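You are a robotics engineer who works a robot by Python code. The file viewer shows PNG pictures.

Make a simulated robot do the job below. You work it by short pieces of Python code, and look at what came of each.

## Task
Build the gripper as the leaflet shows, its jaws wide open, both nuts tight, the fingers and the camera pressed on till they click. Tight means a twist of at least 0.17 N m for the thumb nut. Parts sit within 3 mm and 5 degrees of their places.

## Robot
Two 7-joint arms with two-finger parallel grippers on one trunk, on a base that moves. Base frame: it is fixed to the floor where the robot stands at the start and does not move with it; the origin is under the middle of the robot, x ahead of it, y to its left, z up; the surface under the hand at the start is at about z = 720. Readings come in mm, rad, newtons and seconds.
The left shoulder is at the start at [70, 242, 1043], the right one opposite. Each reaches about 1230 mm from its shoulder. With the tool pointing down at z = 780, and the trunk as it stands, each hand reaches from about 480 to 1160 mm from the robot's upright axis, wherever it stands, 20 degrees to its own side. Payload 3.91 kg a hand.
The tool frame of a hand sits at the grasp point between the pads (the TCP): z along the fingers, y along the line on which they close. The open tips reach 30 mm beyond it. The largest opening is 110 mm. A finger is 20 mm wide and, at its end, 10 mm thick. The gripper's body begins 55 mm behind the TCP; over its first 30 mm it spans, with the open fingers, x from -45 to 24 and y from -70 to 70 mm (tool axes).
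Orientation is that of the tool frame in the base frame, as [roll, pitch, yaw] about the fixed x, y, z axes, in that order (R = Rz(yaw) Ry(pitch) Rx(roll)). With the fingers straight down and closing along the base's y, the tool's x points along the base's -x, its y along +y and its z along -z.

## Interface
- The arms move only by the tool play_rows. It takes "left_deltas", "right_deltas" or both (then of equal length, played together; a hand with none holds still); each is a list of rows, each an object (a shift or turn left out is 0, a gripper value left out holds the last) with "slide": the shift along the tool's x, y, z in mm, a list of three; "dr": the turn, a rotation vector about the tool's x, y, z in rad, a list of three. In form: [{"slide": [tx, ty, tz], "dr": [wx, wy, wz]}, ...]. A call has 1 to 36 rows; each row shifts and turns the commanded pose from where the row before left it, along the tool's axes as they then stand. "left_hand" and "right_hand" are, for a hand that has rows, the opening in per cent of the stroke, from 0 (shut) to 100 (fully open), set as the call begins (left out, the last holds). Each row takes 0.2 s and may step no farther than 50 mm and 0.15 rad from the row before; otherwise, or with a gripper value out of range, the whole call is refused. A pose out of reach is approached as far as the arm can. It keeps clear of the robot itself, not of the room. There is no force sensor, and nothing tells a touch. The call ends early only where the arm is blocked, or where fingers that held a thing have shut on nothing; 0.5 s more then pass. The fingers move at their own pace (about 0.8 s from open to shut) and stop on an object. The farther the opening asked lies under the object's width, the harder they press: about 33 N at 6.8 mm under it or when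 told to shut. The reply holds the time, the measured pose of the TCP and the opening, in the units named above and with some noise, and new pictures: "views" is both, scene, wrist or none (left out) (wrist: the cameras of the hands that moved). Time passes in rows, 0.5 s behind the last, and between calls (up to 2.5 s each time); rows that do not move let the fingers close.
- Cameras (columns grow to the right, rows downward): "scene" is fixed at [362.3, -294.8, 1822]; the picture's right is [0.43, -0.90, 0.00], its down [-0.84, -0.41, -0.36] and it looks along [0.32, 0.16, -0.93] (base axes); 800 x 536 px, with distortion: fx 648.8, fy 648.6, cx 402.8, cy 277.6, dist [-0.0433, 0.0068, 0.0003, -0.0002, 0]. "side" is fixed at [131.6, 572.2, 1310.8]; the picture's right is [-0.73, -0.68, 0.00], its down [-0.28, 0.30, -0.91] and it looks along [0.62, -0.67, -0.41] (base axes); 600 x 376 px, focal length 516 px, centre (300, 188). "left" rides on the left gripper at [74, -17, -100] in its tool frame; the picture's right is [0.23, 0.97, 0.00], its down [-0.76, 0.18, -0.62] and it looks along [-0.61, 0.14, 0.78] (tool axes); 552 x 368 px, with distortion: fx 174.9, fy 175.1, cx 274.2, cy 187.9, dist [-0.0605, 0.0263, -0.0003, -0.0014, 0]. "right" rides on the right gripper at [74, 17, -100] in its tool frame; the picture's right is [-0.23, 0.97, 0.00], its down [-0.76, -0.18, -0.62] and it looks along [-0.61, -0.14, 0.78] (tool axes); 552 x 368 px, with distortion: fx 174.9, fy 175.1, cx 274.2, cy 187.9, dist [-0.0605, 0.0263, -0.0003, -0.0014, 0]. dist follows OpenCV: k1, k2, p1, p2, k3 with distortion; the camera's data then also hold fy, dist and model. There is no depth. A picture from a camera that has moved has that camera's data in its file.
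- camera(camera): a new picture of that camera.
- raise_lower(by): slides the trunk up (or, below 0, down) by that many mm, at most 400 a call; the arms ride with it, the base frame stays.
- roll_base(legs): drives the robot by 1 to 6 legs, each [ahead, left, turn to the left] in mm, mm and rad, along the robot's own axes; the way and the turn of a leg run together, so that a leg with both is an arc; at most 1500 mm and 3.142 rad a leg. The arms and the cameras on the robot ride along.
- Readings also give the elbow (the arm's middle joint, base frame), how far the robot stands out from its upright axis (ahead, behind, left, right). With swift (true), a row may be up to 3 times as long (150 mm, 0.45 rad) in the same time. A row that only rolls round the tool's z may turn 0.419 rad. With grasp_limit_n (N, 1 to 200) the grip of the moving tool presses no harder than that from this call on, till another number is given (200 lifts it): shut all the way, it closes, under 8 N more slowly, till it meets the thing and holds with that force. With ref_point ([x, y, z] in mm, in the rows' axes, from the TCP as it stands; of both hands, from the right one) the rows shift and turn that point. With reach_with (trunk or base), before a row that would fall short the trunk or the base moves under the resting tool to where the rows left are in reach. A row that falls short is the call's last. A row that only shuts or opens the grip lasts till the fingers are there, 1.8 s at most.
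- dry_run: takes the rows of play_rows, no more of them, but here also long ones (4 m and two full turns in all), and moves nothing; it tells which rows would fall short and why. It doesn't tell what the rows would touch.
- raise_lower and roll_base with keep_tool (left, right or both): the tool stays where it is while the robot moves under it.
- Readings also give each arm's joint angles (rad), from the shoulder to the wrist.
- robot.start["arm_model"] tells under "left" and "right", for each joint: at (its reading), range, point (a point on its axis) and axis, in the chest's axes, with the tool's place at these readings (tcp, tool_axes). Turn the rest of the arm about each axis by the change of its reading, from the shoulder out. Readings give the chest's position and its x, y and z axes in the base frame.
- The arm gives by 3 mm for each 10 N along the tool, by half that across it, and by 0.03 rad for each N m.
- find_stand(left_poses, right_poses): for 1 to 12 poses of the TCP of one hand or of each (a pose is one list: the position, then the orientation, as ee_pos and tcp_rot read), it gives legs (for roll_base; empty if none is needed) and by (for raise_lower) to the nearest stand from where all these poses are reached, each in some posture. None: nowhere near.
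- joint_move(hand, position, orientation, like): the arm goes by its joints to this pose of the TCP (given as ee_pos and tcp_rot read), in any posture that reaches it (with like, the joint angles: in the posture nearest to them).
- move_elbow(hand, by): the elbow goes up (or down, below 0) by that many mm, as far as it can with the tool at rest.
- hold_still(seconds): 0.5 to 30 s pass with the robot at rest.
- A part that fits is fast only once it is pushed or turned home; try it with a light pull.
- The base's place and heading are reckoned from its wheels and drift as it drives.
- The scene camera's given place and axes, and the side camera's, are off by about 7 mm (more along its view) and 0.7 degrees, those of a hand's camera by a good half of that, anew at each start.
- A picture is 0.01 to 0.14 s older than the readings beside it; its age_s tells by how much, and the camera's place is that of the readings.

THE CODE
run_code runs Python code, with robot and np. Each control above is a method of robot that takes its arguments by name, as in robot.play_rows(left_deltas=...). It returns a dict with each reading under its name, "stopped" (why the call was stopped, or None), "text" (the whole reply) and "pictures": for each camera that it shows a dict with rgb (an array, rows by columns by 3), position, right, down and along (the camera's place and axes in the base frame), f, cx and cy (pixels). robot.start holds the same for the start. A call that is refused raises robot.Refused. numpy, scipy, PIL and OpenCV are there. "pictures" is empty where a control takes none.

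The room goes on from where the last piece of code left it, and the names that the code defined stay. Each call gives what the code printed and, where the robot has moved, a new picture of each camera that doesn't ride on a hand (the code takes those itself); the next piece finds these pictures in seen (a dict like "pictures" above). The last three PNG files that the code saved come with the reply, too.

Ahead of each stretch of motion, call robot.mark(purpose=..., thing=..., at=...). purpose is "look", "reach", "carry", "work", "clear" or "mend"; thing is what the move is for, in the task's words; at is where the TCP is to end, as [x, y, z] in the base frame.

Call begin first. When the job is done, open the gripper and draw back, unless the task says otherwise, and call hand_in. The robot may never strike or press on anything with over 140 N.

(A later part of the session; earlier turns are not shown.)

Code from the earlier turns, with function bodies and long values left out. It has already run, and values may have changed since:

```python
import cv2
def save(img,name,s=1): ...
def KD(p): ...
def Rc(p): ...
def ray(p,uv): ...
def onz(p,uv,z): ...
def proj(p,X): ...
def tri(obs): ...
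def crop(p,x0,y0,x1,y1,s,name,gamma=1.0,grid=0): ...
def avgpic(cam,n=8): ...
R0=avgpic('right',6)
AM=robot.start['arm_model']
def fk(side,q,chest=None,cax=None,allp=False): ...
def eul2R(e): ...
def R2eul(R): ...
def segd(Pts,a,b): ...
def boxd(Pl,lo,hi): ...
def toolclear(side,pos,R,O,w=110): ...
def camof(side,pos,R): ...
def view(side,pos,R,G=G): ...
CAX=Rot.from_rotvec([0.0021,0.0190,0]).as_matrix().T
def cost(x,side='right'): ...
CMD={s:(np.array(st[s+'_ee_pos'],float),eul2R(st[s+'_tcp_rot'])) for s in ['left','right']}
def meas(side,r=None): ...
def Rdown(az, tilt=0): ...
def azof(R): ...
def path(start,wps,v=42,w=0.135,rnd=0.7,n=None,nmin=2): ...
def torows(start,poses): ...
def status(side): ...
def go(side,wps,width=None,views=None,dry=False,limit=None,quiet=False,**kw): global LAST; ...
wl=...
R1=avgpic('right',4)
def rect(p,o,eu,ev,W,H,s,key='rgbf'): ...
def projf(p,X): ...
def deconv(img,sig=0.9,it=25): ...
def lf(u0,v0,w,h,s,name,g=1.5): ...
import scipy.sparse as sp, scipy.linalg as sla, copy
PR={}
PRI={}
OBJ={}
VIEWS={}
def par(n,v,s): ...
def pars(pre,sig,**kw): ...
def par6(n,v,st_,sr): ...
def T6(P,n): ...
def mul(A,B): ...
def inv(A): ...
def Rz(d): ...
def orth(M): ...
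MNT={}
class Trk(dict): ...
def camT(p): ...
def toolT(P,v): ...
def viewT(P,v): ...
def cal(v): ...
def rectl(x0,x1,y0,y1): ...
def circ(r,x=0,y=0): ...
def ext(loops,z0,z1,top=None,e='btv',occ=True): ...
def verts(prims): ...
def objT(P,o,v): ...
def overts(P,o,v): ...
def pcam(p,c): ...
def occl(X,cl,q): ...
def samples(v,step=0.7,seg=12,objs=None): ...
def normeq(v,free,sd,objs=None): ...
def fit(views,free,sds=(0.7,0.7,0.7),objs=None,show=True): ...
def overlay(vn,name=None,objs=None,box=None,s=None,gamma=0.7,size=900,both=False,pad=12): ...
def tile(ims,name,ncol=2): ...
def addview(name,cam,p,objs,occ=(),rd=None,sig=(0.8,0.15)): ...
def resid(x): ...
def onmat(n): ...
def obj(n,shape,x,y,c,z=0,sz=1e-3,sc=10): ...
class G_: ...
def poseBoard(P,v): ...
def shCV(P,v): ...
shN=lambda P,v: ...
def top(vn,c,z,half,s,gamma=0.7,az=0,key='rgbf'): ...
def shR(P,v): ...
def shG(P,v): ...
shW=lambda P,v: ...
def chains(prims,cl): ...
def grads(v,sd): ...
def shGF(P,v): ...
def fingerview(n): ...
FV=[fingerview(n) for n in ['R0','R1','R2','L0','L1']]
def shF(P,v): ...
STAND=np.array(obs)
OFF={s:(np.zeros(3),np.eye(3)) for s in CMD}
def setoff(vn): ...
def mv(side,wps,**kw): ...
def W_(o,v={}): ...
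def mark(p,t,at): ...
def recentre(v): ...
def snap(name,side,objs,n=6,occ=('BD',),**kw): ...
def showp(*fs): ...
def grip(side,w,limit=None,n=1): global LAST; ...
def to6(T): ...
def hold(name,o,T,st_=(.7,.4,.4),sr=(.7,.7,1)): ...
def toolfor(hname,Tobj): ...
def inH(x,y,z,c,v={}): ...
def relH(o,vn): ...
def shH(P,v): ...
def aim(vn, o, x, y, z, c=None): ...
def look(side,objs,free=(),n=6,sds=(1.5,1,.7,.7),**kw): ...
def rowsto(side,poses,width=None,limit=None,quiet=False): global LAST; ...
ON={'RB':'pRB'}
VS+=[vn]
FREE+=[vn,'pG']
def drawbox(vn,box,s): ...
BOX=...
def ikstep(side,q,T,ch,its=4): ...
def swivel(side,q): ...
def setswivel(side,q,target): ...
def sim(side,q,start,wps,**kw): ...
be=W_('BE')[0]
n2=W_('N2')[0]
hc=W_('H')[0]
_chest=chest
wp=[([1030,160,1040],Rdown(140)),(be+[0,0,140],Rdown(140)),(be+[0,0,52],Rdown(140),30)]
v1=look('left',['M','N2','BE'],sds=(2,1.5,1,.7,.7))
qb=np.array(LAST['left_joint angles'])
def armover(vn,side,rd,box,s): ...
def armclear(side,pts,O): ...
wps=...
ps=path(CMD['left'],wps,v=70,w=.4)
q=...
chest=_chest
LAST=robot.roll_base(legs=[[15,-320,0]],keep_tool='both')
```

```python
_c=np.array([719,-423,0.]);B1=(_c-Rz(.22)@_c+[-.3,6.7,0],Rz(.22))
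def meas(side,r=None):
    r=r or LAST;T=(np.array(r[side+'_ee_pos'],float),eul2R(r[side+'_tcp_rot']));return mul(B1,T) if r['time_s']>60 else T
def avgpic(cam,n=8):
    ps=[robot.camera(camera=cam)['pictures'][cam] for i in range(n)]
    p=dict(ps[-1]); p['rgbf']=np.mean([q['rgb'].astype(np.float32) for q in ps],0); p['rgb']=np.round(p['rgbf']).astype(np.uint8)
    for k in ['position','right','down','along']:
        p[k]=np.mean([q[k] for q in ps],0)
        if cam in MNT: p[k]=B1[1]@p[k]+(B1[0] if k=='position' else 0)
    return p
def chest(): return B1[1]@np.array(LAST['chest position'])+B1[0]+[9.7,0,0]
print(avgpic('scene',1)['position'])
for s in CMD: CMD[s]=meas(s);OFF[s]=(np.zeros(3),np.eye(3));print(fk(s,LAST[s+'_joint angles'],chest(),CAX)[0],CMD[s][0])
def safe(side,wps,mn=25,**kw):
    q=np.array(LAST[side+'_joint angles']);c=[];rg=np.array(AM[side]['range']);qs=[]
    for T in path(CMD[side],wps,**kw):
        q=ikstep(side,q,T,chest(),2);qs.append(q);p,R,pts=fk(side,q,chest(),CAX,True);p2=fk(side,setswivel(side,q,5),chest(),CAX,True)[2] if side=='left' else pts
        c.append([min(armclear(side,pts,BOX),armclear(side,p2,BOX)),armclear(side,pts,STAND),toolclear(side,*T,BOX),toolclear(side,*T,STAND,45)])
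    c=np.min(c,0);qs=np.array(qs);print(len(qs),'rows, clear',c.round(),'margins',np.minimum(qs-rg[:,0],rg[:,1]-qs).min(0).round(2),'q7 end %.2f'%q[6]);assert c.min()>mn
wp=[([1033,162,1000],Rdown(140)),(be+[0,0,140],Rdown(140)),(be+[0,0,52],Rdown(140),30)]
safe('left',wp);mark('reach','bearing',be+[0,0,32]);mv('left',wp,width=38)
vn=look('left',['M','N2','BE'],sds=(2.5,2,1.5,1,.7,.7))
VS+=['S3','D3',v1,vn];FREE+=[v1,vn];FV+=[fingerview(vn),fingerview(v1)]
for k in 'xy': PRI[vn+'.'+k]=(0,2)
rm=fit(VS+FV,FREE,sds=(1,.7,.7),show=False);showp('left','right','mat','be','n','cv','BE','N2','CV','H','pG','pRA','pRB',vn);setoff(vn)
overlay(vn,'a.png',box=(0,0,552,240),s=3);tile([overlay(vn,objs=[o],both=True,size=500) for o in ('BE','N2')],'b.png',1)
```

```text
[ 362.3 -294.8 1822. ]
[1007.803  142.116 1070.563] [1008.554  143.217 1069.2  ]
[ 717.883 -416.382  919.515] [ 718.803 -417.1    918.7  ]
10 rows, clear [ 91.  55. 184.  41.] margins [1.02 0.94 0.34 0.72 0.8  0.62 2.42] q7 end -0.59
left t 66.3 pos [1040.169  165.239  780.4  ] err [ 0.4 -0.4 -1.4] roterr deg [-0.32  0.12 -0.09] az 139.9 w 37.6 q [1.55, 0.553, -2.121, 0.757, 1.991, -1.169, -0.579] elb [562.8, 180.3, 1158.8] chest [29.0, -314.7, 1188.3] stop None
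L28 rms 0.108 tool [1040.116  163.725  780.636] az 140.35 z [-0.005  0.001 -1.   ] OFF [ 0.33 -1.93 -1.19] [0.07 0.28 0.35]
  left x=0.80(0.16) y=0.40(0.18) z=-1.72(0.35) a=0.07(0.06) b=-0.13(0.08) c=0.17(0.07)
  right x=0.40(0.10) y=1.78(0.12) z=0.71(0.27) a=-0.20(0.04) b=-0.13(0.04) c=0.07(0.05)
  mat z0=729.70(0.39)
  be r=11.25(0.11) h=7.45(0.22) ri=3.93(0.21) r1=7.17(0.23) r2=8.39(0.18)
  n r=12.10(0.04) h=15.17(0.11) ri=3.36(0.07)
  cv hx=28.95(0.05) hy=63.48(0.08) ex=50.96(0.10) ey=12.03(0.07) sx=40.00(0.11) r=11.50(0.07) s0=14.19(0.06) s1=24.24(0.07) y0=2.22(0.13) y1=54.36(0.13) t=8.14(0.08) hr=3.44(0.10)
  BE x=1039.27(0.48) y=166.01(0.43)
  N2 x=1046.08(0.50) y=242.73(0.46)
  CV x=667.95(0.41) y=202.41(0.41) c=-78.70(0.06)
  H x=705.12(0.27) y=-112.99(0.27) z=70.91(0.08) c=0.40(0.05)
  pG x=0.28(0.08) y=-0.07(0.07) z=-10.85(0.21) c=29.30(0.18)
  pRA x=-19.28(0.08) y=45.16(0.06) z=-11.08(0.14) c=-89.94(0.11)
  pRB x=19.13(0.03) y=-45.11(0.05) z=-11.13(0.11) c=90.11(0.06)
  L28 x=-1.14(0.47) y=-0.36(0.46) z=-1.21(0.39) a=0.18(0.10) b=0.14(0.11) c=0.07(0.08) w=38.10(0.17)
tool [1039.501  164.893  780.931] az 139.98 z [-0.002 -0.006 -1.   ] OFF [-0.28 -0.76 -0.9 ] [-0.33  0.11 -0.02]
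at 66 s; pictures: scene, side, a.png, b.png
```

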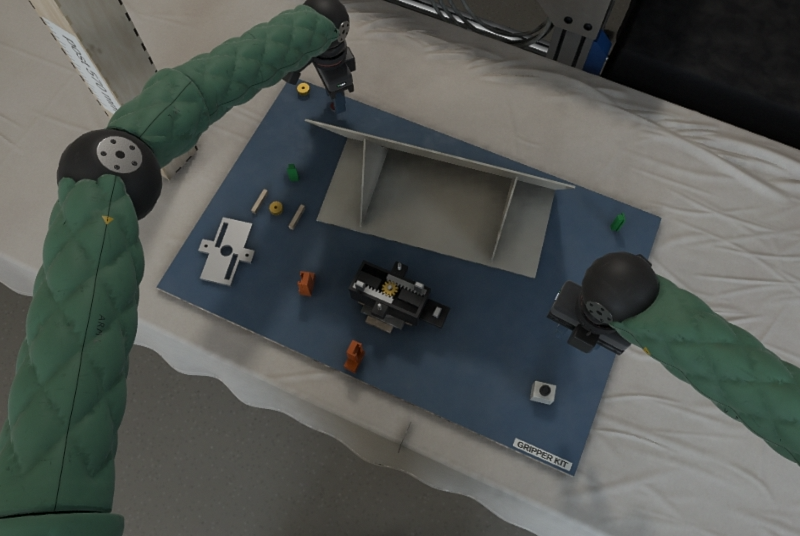

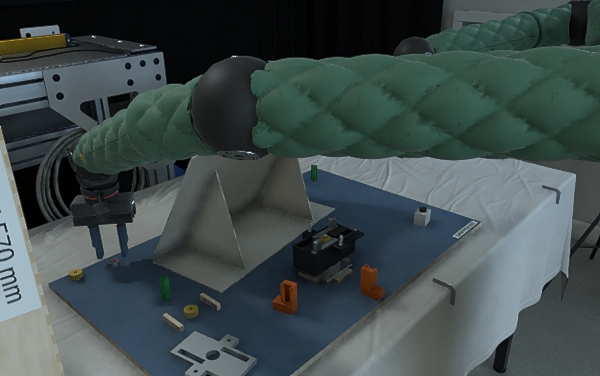

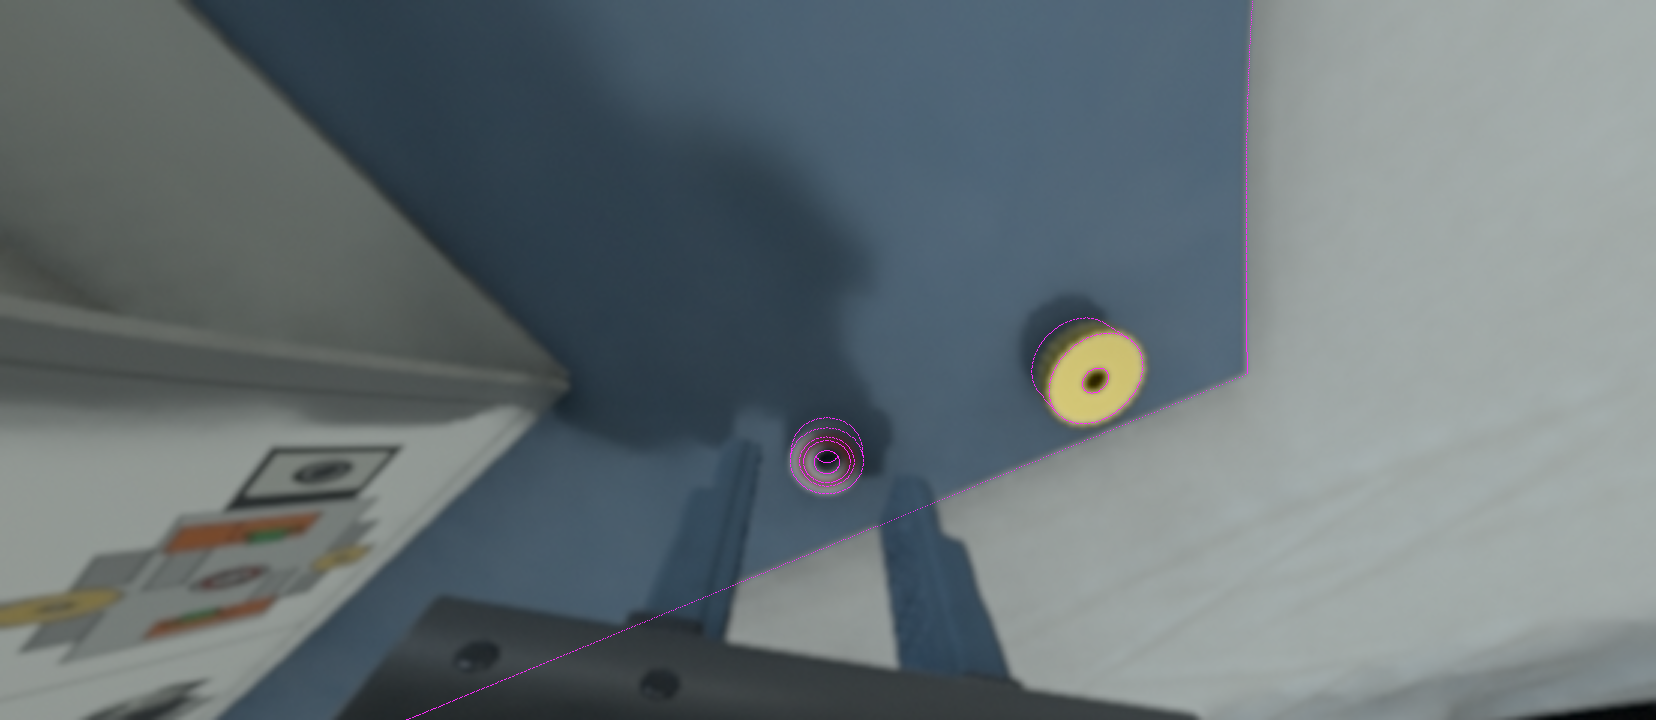

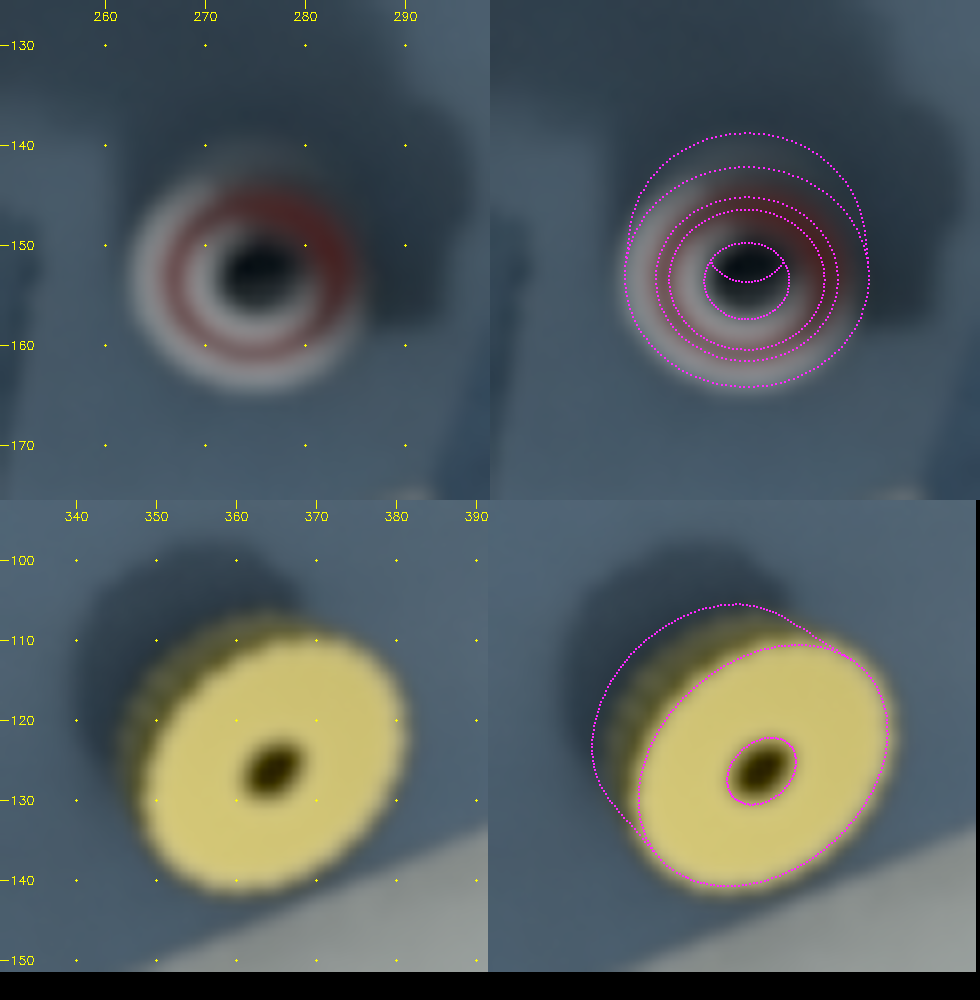

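```python
par('n.hz',5,2)
shN=lambda P,v:[ext([circ(P['n.r']),circ(P['n.ri'])],P['n.hz'],P['n.h']),ext([circ(6),circ(3.3)],0,P['n.hz'],e='')]
OBJ['N1']['shape']=OBJ['N2']['shape']=shN
t=W_('BE')[0]+[0,0,31.5];Rg=Rdown(140)
mv('left',[(t,Rg)],v=14)
vn=look('left',['M','N2','BE']);print(t)
grip('left',0);hold('hBE','BE',toolT(PR,VIEWS[vn]),st_=(1,.4,.5),sr=(.3,.3,1e-3));par('hBE.y',0,.4)
assert 18<LAST['left_gripper_width']<24
Th=toolfor('hBE',inH(0,0,12.5,40));Th=(Th[0],Rdown(azof(Th[1])))
wp=[(t+[-2,4,60],Rg,28),([900,200,875],Rdown(140)),([740,165,885],Rdown(155)),([700,10,885],Th[1]),(Th[0]+[0,12,32],Th[1]),(Th[0]+[0,0,18],Th[1],25),(Th[0],Th[1],16)]
safe('left',wp,20);mark('carry','bearing',Th[0]-[0,0,13]);mv('left',wp)
vn=look('left',['BE','G','RA','RB','H','M','SB','O2','O1'],['hBE'],held={'BE':'hBE'},on=ON,sds=(2.5,2,1.5,1,.7,.7))
overlay(vn,'a.png',objs=['BE','G','RA','RB','H'],box=(200,100,350,210),s=6,both=True,gamma=.5)
```

```text
left t 67.2 pos [1039.669  165.337  762.4  ] err [ 0.1 -1.4  0.3] roterr deg [-0.13  0.03 -0.06] az 140.0 w 37.6 q [1.524, 0.543, -2.114, 0.737, 1.979, -1.155, -0.581] elb [562.6, 179.1, 1148.1] chest [29.4, -314.8, 1188.3] stop None
L29 rms 0.085 tool [1039.006  164.941  762.957] az 139.98 z [ 0.001  0.004 -1.   ] OFF [-0.54 -1.83  0.86] [-0.09  0.05 -0.04]
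[1039.266  166.008  761.202]
left t 68.0 pos [1039.068  165.734  763.1  ] err [-0.5 -1.   1. ] roterr deg [-0.22  0.1  -0.05] az 140.0 w 20.8 q [1.52, 0.541, -2.11, 0.73, 1.983, -1.159, -0.585] elb [566.3, 177.0, 1141.8] chest [28.7, -315.2, 1187.5] stop None
hBE [   0.425   -0.855  -33.259    0.222    0.106 -139.984]
20 rows, clear [ 60.  51. 113.  12.] margins [0.98 0.95 0.25 0.49 0.88 0.82 1.81] q7 end 1.19
Traceback (most recent call last):
  File "code47", line 12, in <module>
    safe('left',wp,20);mark('carry','bearing',Th[0]-[0,0,13]);mv('left',wp)
    ~~~~^^^^^^^^^^^^^^
  File "code46", line 20, in safe
    c=np.min(c,0);qs=np.array(qs);print(len(qs),'rows, clear',c.round(),'margins',np.minimum(qs-rg[:,0],rg[:,1]-qs).min(0).round(2),'q7 end %.2f'%q[6]);assert c.min()>mn
                                                                                                                                                               ^^^^^^^^^^
AssertionError
at 68 s; pictures: scene, side
```

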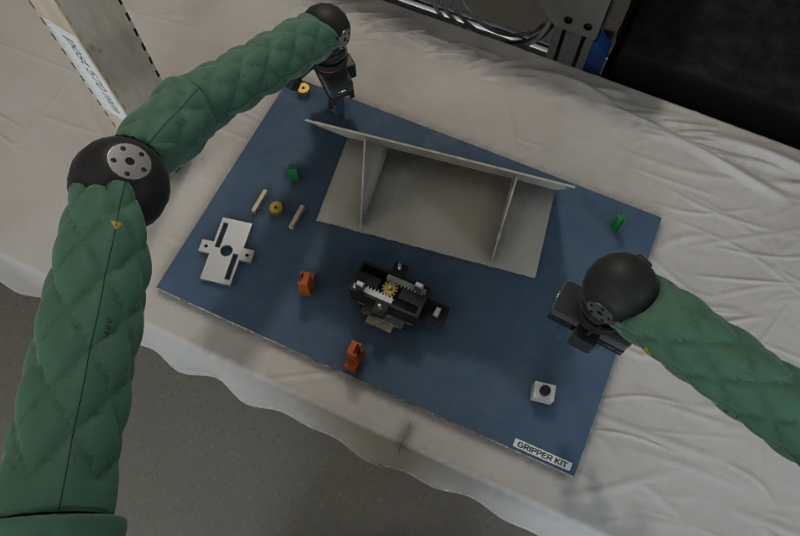

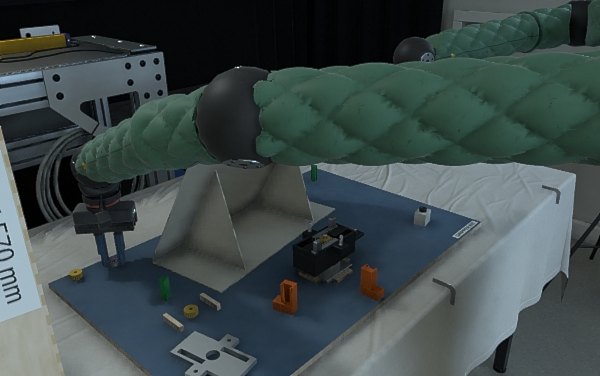

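```python
wp=[(t+[-2,6,55],Rg,28),([950,218,865],Rdown(140)),([810,218,880],Rdown(140)),([715,130,885],Rdown(160)),([700,0,885],Th[1]),(Th[0]+[0,12,32],Th[1]),(Th[0]+[0,0,18],Th[1],25),(Th[0],Th[1],16)]
safe('left',wp,25);mark('carry','bearing',Th[0]-[0,0,13]);mv('left',wp)
vn=look('left',['BE','G','RA','RB','H','M','SB','O2','O1'],['hBE'],held={'BE':'hBE'},on=ON,sds=(2.5,2,1.5,1,.7,.7))
overlay(vn,'a.png',objs=['BE','G','RA','RB','H'],box=(200,100,350,210),s=6,both=True,gamma=.5)
```

```text
20 rows, clear [47. 51. 85. 38.] margins [0.98 0.95 0.25 0.49 0.88 0.82 1.81] q7 end 1.19
left t 73.1 pos [ 704.64  -114.252  844.   ] err [-1.5 -3.  -1.5] roterr deg [-0.12 -0.12 -0.05] az -179.6 w 20.8 q [1.772, 0.785, -2.112, 1.995, 1.525, -1.147, 1.187] elb [488.3, 285.6, 1249.4] chest [28.7, -315.0, 1185.0] stop None
L30 rms 0.106 tool [ 703.77  -112.525  845.914] az -179.63 z [ 0.005  0.001 -1.   ] OFF [-2.38 -1.24  0.4 ] [-0.02 -0.22 -0.04]
  hBE x=0.01(0.24) y=-0.31(0.08) z=-33.86(0.39) a=0.28(0.29) b=-0.07(0.28)
   BE in housing frame [-1.19  0.82 11.44 -0.21 -0.2  39.99]
at 73 s; pictures: scene, side, a.png
```

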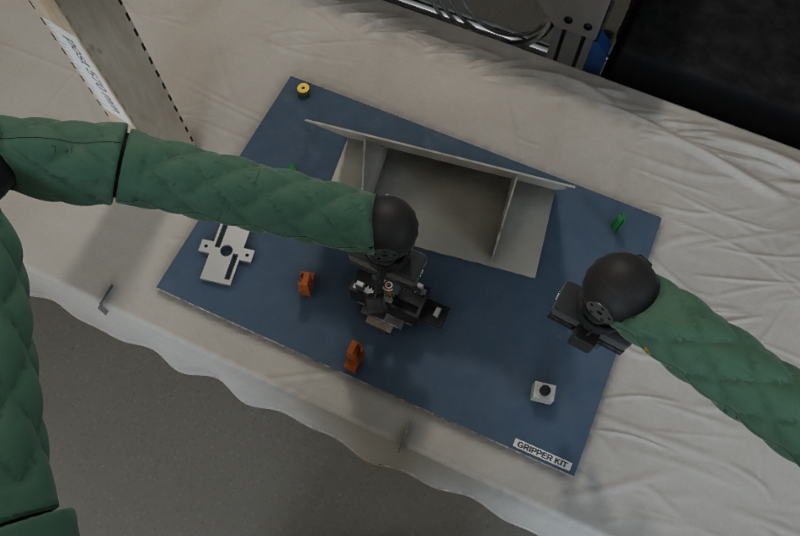

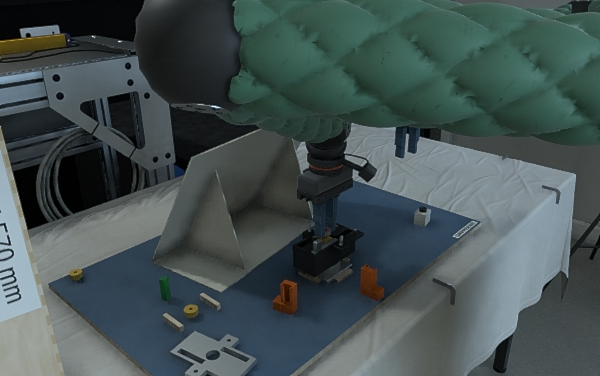

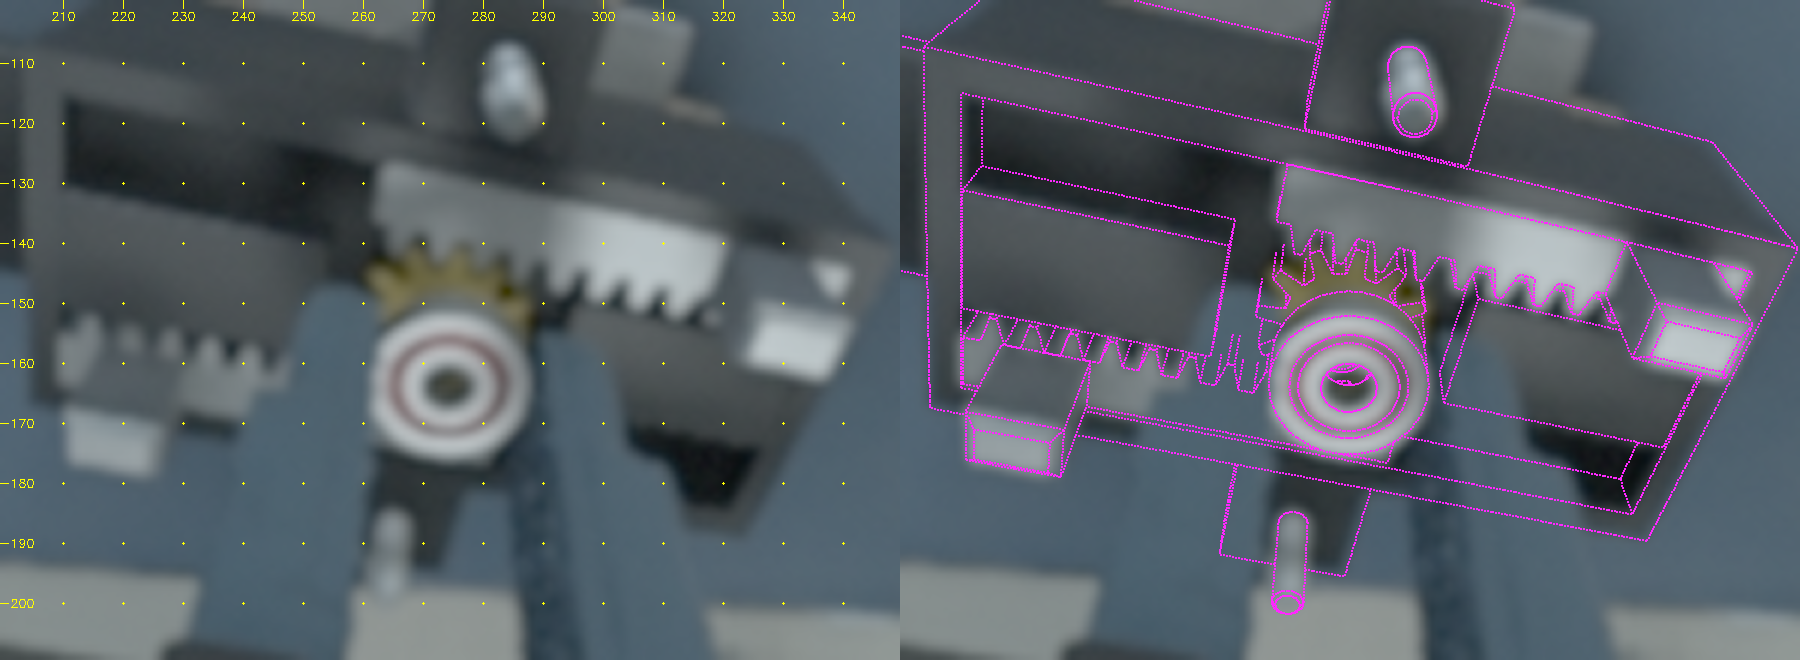

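```python
def toolT(P,v):
    if 'tool' in v: v=VIEWS[v['tool']]
    d=T6(P,v['name']);return v['T'][0]+d[0],d[1]@v['T'][1]
def fixview(cam,wn,objs=None,n=6):
    w=VIEWS[wn];name=wn+cam[:2];v=addview(name,cam,avgpic(cam,n),objs or w['objs'],['BD']);v.update({k:copy.deepcopy(w[k]) for k in ('held','on','at') if k in w});v['tool']=wn
    s=w['cam'];T=toolT(PR,w);pc=cal(v);m=np.ones(v['mask'].shape,np.uint8);hw=w['width']/2;sy=MNT[s][0][1]
    def hull(xs,ys,zs): cv2.fillConvexPoly(m,cv2.convexHull((projf(pc,np.array([[x,y,z] for x in xs for y in ys for z in zs])@T[1].T+T[0])).round().astype(np.int32)),0)
    for g in (-1,1): hull((-10,10),(g*(hw+1),g*(hw+10)),(30,0));hull((-10,10),(g*(hw+1),g*(hw+16)),(5,-55))
    hull((-45,26),(-66,66),(-55,-125));hull((66,104),(sy-17,sy+17),(-92,-130));hull((30,80),(sy*.7-10,sy*.7+10),(-115,-150))
    for s2 in MNT:
        pts=fk(s2,LAST[s2+'_joint angles'],chest(),CAX,True)[2];T2=meas(s2)
        for a,b,r in [(pts[1],pts[3],65),(pts[3],pts[4],60),(pts[4],pts[5],52),(pts[5],T2[0]-T2[1][:,2]*(130 if s2==s else 0),46 if s2==s else 80)]:
            X=a+np.linspace(0,1,30)[:,None]*(b-a);z=(X-pc['position'])@pc['along']
            for uv,zz in zip(projf(pc,X),z):
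                if zz>100 and abs(uv).max()<3000: cv2.circle(m,(int(uv[0]),int(uv[1])),int(r*pc['f']/zz),0,-1)
    m[:2]=0;m[-2:]=0;m[:,:2]=0;m[:,-2:]=0;v['mask']=m;v['dm']=cv2.distanceTransform(m,cv2.DIST_L2,3);return name
sn=fixview('scene',vn)
VS+=[vn,sn];FREE+=[vn,'hBE']
fit(VS+FV,FREE,sds=(.7,.7,.7),show=False);showp('left','be','hBE','H',vn);setoff(vn);print(relH('BE',vn))
overlay(sn,'a.png',objs=['BE','H'],box=(365,265,415,315),s=14,both=True)
```

```text
left x=0.82(0.15) y=0.37(0.17) z=-1.77(0.33) a=0.06(0.05) b=-0.14(0.07) c=0.16(0.07)
  be r=11.17(0.09) h=7.47(0.21) ri=4.02(0.14) r1=6.75(0.16) r2=8.42(0.15)
  hBE x=0.25(0.30) y=-0.24(0.10) z=-33.38(0.44) a=0.23(0.29) b=0.09(0.29)
  H x=705.25(0.25) y=-113.15(0.26) z=70.98(0.08) c=0.36(0.05)
  L30 x=-2.70(0.27) y=1.20(0.26) z=-1.17(0.31) a=0.06(0.05) b=0.06(0.07) c=-0.02(0.06) w=20.80(1.00)
tool [ 703.92  -112.687  845.936] az -179.60 z [ 0.004  0.001 -1.   ] OFF [-2.23 -1.4   0.42] [-0.03 -0.2  -0.02]
[-1.436  0.746 11.829 -0.178 -0.339 40.052]
at 73 s; pictures: a.png
```

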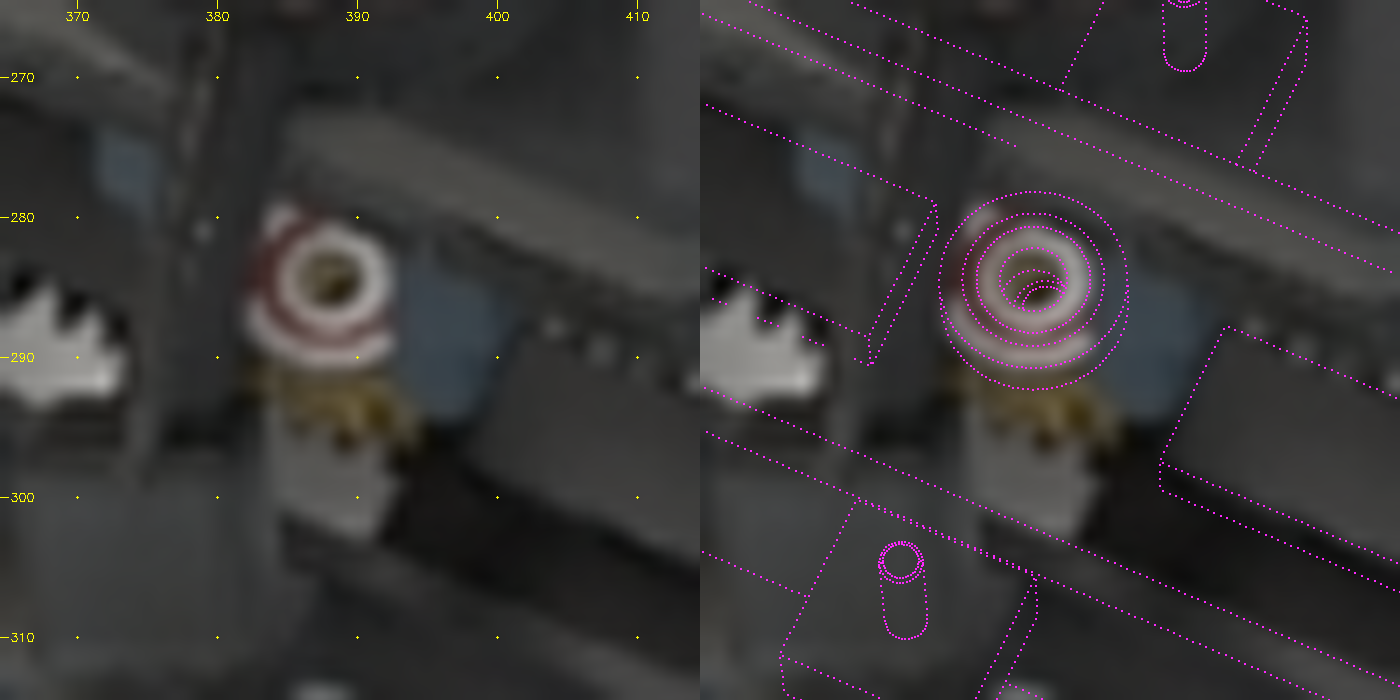

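```python
rowsto('left',[aim(vn,'BE',0,0,z) for z in (10.5,8.8,7.5,5.5,3)])
vn=look('left',['BE','G','RA','RB','H','M','SB','O2','O1'],['hBE'],held={'BE':'hBE'},on=ON)
overlay(vn,'a.png',objs=['BE','G','RA','RB','H'],box=(230,120,320,200),s=8,both=True,gamma=.5)
```

```text
left t 74.5 pos [ 706.138 -113.746  837.8  ] err [-1.5 -1.7  1.1] roterr deg [-0.12 -0.01 -0.05] az -179.6 w 20.8 q [1.759, 0.78, -2.114, 1.986, 1.517, -1.14, 1.187] elb [490.7, 285.6, 1246.0] chest [28.6, -315.0, 1185.0] stop None
L31 rms 0.101 tool [ 705.898 -113.444  838.184] az -179.63 z [ 0.003  0.001 -1.   ] OFF [-1.69 -1.42  1.5 ] [-0.03 -0.14 -0.05]
  hBE x=0.23(0.24) y=-0.24(0.08) z=-33.46(0.38) a=0.25(0.29) b=0.02(0.28)
   BE in housing frame [ 0.53 -0.02  4.   -0.19 -0.22 40.02]
at 74 s; pictures: scene, side, a.png
```

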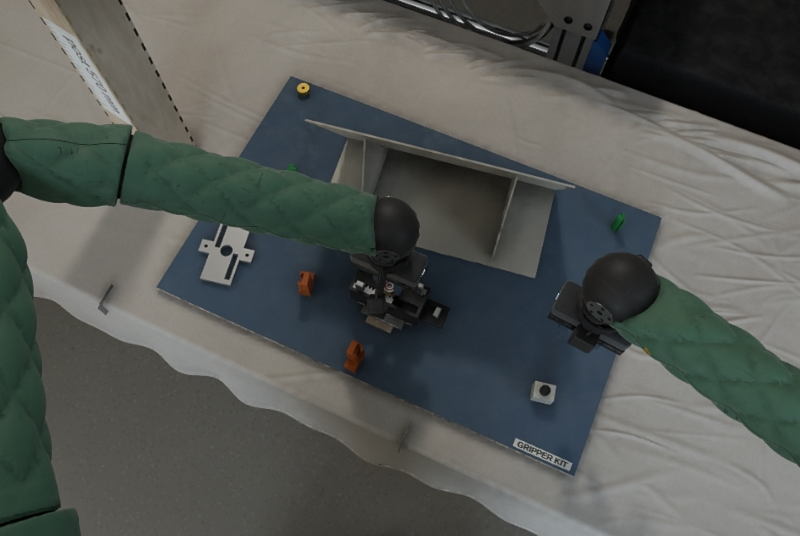

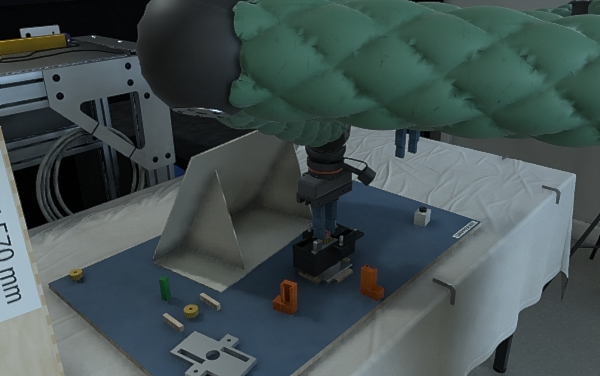

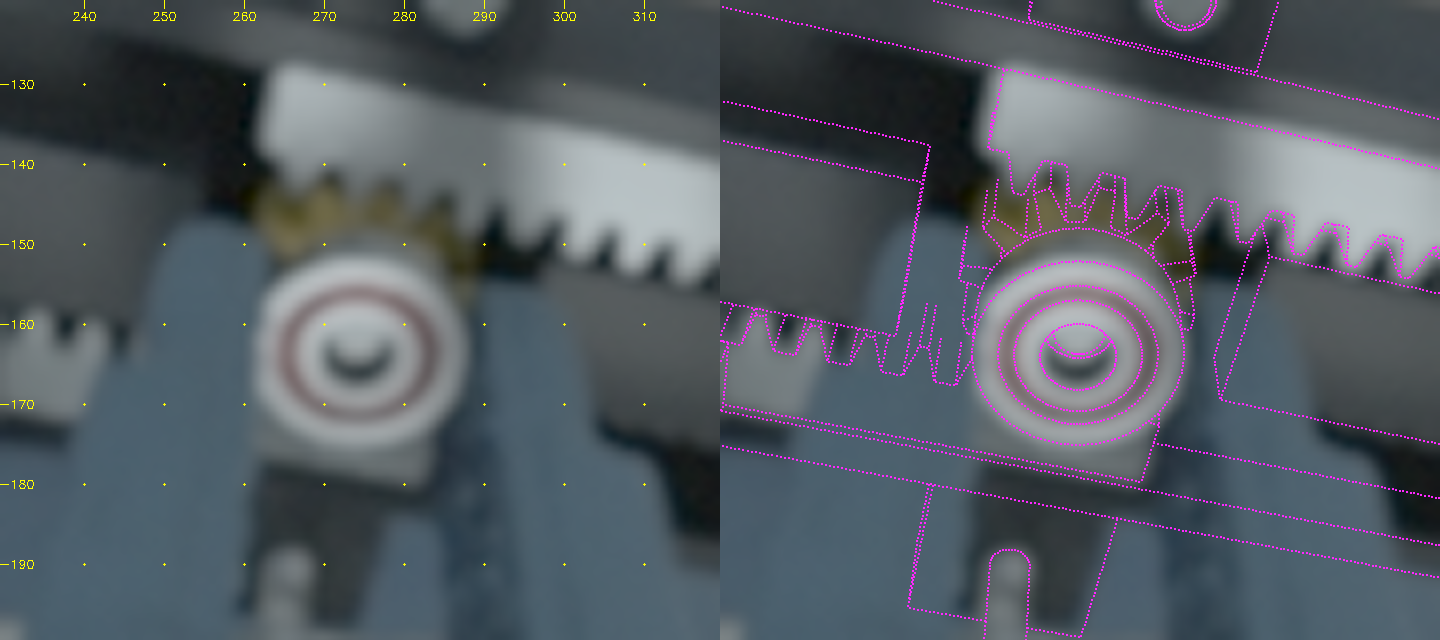

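```python
rowsto('left',[aim(vn,'BE',0.1,0,z) for z in (2.5,0.5,-1.3,-2.5)])
vn=look('left',['BE','G','RA','RB','H','M','SB','O2','O1'],['hBE'],held={'BE':'hBE'},on=ON)
```

```text
left t 75.4 pos [ 705.444 -115.249  833.2  ] err [-1.7 -3.2  3. ] roterr deg [ 0.   -0.12 -0.05] az -179.6 w 20.8 q [1.751, 0.778, -2.114, 1.984, 1.508, -1.136, 1.19] elb [492.0, 283.6, 1241.4] chest [28.4, -314.9, 1185.2] stop None
L32 rms 0.102 tool [ 705.295 -113.946  832.845] az -179.58 z [ 0.005  0.002 -1.   ] OFF [-1.87 -1.94  2.66] [ 0.03 -0.26 -0.  ]
  hBE x=0.19(0.24) y=-0.24(0.10) z=-33.57(0.40) a=0.23(0.29) b=-0.01(0.28)
   BE in housing frame [ 0.03 -0.49 -1.45 -0.12 -0.3  40.07]
at 75 s; pictures: scene, side
```

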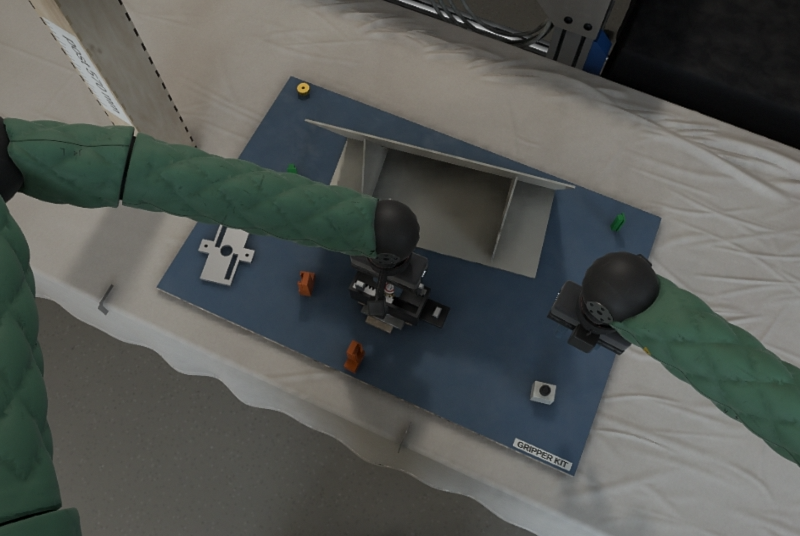

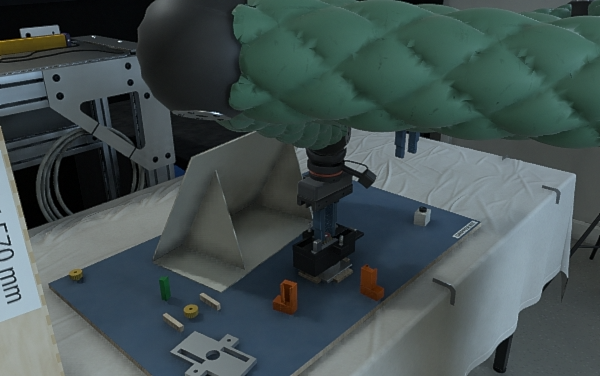

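```python
p0=CMD['left'][0]+OFF['left'][0];mark('clear','bearing',p0+[0,0,45]);grip('left',34)
par6('pBE',[0,0,-1,0,0,0],[.5,.5,2],1e-3);ON['BE']='pBE'
vn=look('left',['BE','G','RA','RB','H','M','SB','O2','O1'],['pBE','pRA','pRB'],on=ON)
VS+=[vn];FREE+=[vn,'pBE'];FV.append(fingerview(vn))
assert PR['pBE.z']<0.3
OFF['left']=(OFF['left'][0]-[0,0,1.5],OFF['left'][1])
t=W_('CV')[0]+[0,0,31.5];Rg=Rdown(PR['CV.c']+270)
wp=[(p0+[0,0,45],Rdown(180.4),24),([685,40,885],Rdown(186)),(t+[0,-10,75],Rg),(t+[0,0,20],Rg,28)]
safe('left',wp);mark('reach','cover',t);mv('left',wp,width=110)
vn=look('left',['CV','M','SB','N1','W1','W2','O1','H'],on=ON,sds=(2.5,2,1.5,1,.7,.7))
VS+=[vn];FREE+=[vn];FV.append(fingerview(vn))
fit(VS+FV,FREE,sds=(.7,.7,.7),show=False);showp('left','cv','CV','n','N1','H','pBE','pRA','pRB',vn);setoff(vn)
overlay(vn,'a.png',box=(0,0,552,240),s=3)
```

```text
left t 76.2 pos [ 705.443 -115.049  833.   ] err [-1.7 -3.   2.8] roterr deg [-0.06  0.11 -0.11] az -179.7 w 33.2 q [1.751, 0.778, -2.114, 1.983, 1.511, -1.136, 1.187] elb [489.3, 282.5, 1240.9] chest [27.7, -315.0, 1185.2] stop None
L33 rms 0.102 tool [ 705.35  -113.823  832.631] az -179.64 z [ 0.002  0.001 -1.   ] OFF [-1.81 -1.82  2.45] [-0.02 -0.07 -0.06]
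  pBE x=0.09(0.23) y=-0.35(0.08) z=-1.44(0.41)
  pRA x=-19.29(0.16) y=44.77(0.10) z=-11.03(0.26) c=-90.08(0.20)
  pRB x=18.92(0.26) y=-45.21(0.12) z=-10.79(0.33) c=89.91(0.28)
14 rows, clear [143. 102. 121. 101.] margins [1.1  1.18 0.32 0.47 1.3  0.79 1.81] q7 end 0.84
left t 80.0 pos [669.729 201.217 780.6  ] err [-0.2 -2.8  0.3] roterr deg [-0.24 -0.   -0.  ] az -168.6 w 110.0 q [1.712, 1.264, -2.155, 1.892, 1.461, -1.122, 0.836] elb [281.5, 433.1, 1195.7] chest [27.4, -313.5, 1186.7] stop None
L34 rms 0.095 tool [670.429 202.175 780.734] az -168.65 z [ 0.002 -0.005 -1.   ] OFF [ 0.54 -1.81  0.43] [-0.3  -0.19 -0.02]
  left x=0.88(0.12) y=0.31(0.14) z=-1.67(0.30) a=0.05(0.04) b=-0.18(0.06) c=0.14(0.06)
  cv hx=28.94(0.03) hy=63.44(0.07) ex=50.92(0.07) ey=12.04(0.04) sx=39.98(0.08) r=11.52(0.05) s0=14.10(0.04) s1=24.21(0.05) y0=2.07(0.09) y1=54.40(0.09) t=8.12(0.08) hr=3.51(0.06)
  CV x=668.22(0.35) y=201.95(0.36) c=-78.70(0.05)
  n r=12.08(0.04) h=15.14(0.11) ri=3.35(0.07) hz=4.76(0.60)
  N1 x=782.09(0.34) y=159.73(0.33)
  H x=705.36(0.23) y=-113.29(0.24) z=70.95(0.07) c=0.35(0.04)
  pBE x=0.09(0.33) y=-0.27(0.09) z=-1.38(0.58)
  pRA x=-19.30(0.06) y=45.11(0.06) z=-11.08(0.13) c=-89.93(0.09)
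  pRB x=19.15(0.03) y=-45.13(0.04) z=-11.09(0.11) c=90.12(0.06)
  L34 x=-0.98(0.36) y=-0.01(0.34) z=-0.24(0.28) a=0.01(0.05) b=-0.15(0.06) c=-0.05(0.05) w=109.96(0.11)
tool [670.522 201.937 780.756] az -168.63 z [ 0.002 -0.004 -1.   ] OFF [ 0.63 -2.05  0.45] [-0.25 -0.16 -0.  ]
at 80 s; pictures: scene, side, a.png
```

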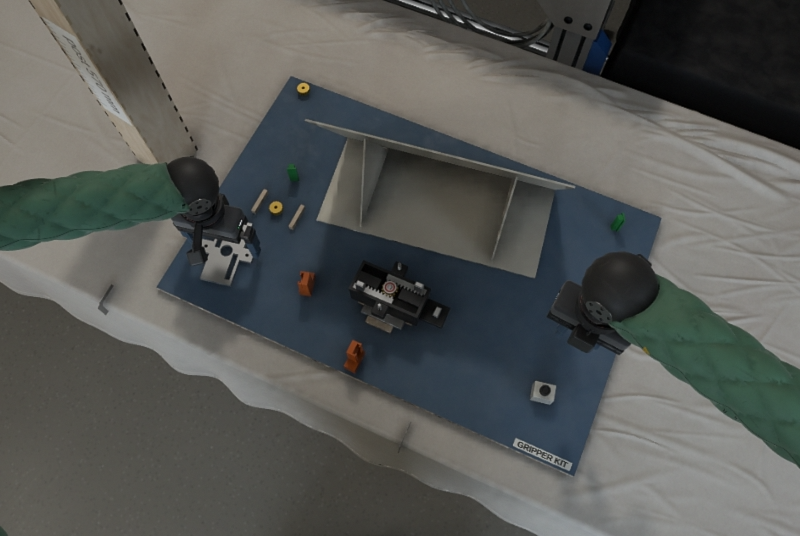

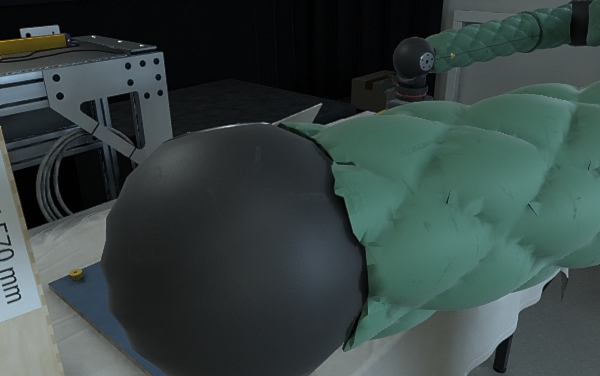

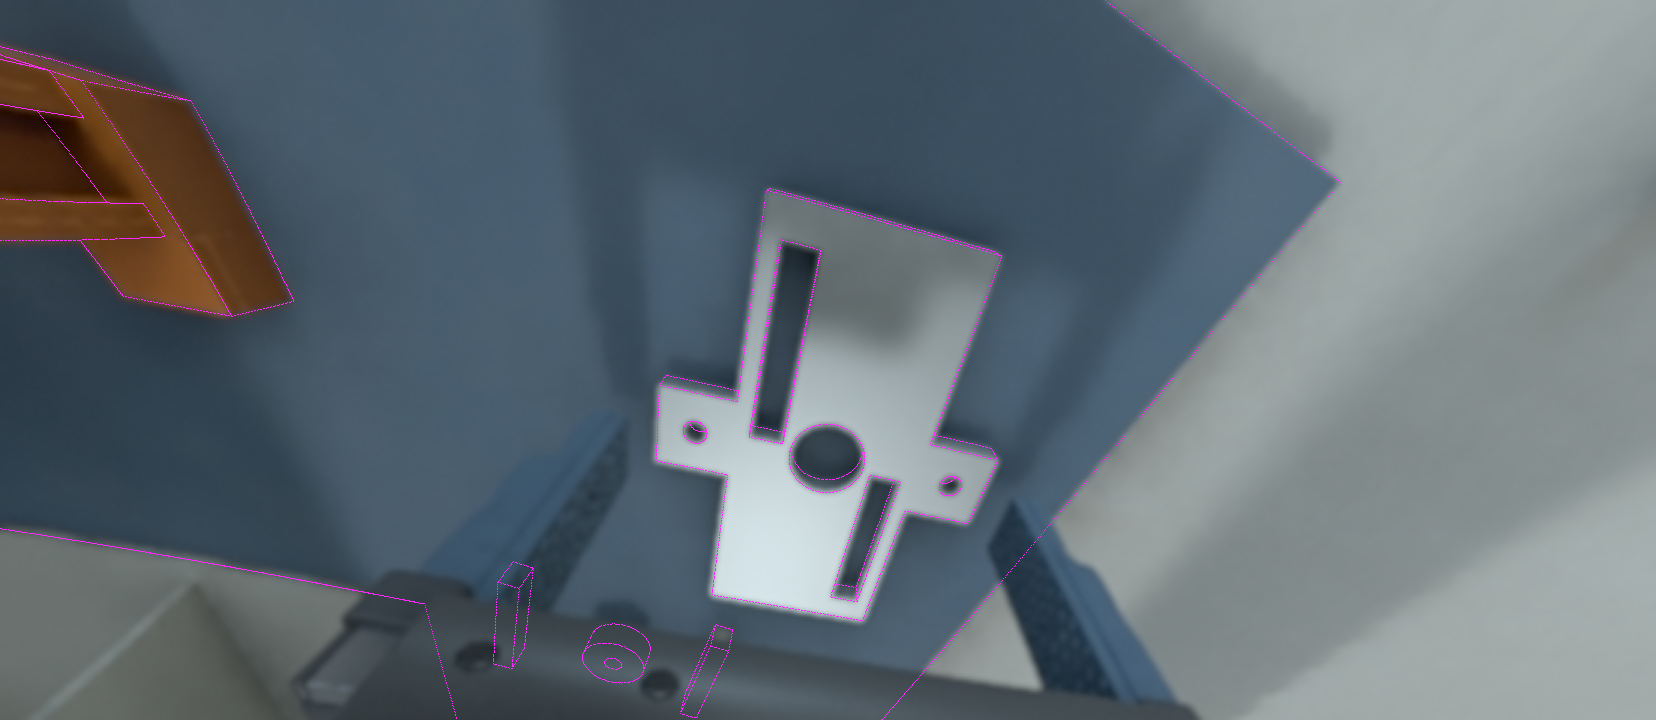

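```python
t=W_('CV')[0]+[0,0,31.0];Rg=Rdown(PR['CV.c']+270)
mv('left',[(t+[0,0,11],Rg,10),(t,Rg)],v=12)
ob=['CV','M','SB','O1']
vn=look('left',ob,on=ON);print(t)
grip('left',0);hold('hCV','CV',toolT(PR,VIEWS[vn]),st_=(1,.6,.5),sr=(.4,.4,1))
assert 97<LAST['left_gripper_width']<104
vn=look('left',ob,['hCV'],held={'CV':'hCV'},on=ON);vg=vn
Th=toolfor('hCV',inH(0,0,27,180));Th=(Th[0],Rdown(azof(Th[1])))
OFF['left']=(np.array([-1.8,-1.5,0.4]),OFF['left'][1])
pc=CMD['left'][0]+OFF['left'][0]
wp=[(pc+[0,0,45],Rg,24),([678,120,875],Rdown(160)),([698,-50,890],Rdown(100)),(Th[0]+[0,8,26],Th[1]),(Th[0]+[0,0,15],Th[1],22),(Th[0],Th[1],14)]
safe('left',wp);mark('carry','cover',Th[0]-[0,0,27]);mv('left',wp)
OBH=['CV','BE','G','RA','RB','H','M','SB','O2','O1']
vn=look('left',OBH,['hCV'],held={'CV':'hCV'},on=ON,sds=(2.5,2,1.5,1,.7,.7))
sn=fixview('scene',vn);dn=fixview('side',vn)
fit([vn,sn,dn,vg],[vn,vg,'hCV']);print(relH('CV',vn))
tile([overlay(vn,box=(120,0,440,240),s=3),overlay(sn,box=(330,240,460,340),s=7),overlay(dn,box=(275,200,375,290),s=8)],'a.png')
```

```text
left t 81.0 pos [668.231 200.511 762.2  ] err [ 0.6 -3.5  1.8] roterr deg [-0.31 -0.    0.12] az -168.6 w 109.9 q [1.682, 1.251, -2.159, 1.88, 1.443, -1.101, 0.846] elb [285.4, 431.6, 1186.6] chest [27.6, -313.5, 1186.8] stop None
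L35 rms 0.088 tool [668.657 201.053 762.454] az -168.63 z [-0.003  0.004 -1.   ] OFF [ 1.06 -2.94  2.03] [-0.02  0.01  0.07]
[668.221 201.952 760.878]
left t 82.1 pos [668.031 200.61  762.1  ] err [ 0.4 -3.4  1.7] roterr deg [-0.21 -0.16 -0.28] az -169.0 w 101.9 q [1.681, 1.253, -2.157, 1.88, 1.44, -1.096, 0.841] elb [285.7, 427.1, 1186.3] chest [27.1, -313.8, 1186.7] stop None
hCV [  0.177  -0.82  -32.581   0.258   0.128  89.931]
L36 rms 0.087 tool [668.357 201.444 762.157] az -168.93 z [ 0.003 -0.    -1.   ] OFF [ 0.76 -2.55  1.73] [-0.27 -0.33 -0.23]
  hCV x=0.08(0.05) y=-0.23(0.03) z=-32.15(0.08) a=0.40(0.12) b=-0.01(0.12) c=89.67(0.04)
19 rows, clear [142. 110. 120.  68.] margins [1.16 1.2  0.41 0.48 1.31 0.75 2.16] q7 end -0.38
left t 87.1 pos [ 704.537 -113.452  860.7  ] err [-2.2 -1.6  1.1] roterr deg [-0.45 -0.02 -0.17] az 90.7 w 101.9 q [1.735, 0.815, -2.025, 2.002, 1.531, -1.215, -0.391] elb [475.1, 298.3, 1232.0] chest [28.7, -315.8, 1181.2] stop None
L37 rms 0.083 tool [ 705.252 -111.697  861.023] az 90.87 z [-0.002 -0.001 -1.   ] OFF [-1.46  0.17  1.45] [-0.33 -0.25 -0.04]
  hCV x=0.19(0.06) y=-0.20(0.03) z=-32.07(0.10) a=0.21(0.13) b=-0.16(0.12) c=89.78(0.04)
   CV in housing frame [   0.05    1.75   28.12    0.1     0.3  -179.7 ]
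rms {'L37': 0.084, 'L37sc': 0.106, 'L37si': 0.12, 'L36': 0.088} last step 0.00 L37.y
  L37 x=0.56(0.09) y=2.12(0.09) z=-1.13(0.07) a=0.05(0.05) b=-0.03(0.03) c=-0.08(0.04) w=101.90(1.00)
  L36 x=-0.32(0.04) y=0.17(0.11) z=-0.30(0.07) a=0.02(0.06) b=-0.19(0.04) c=-0.16(0.01) w=101.90(1.00)
  hCV x=0.14(0.04) y=-0.22(0.02) z=-32.07(0.06) a=0.30(0.08) b=-0.00(0.08) c=89.72(0.03)
[   0.531    1.985   28.309   -0.201    0.538 -179.751]
at 87 s; pictures: scene, side, a.png
```

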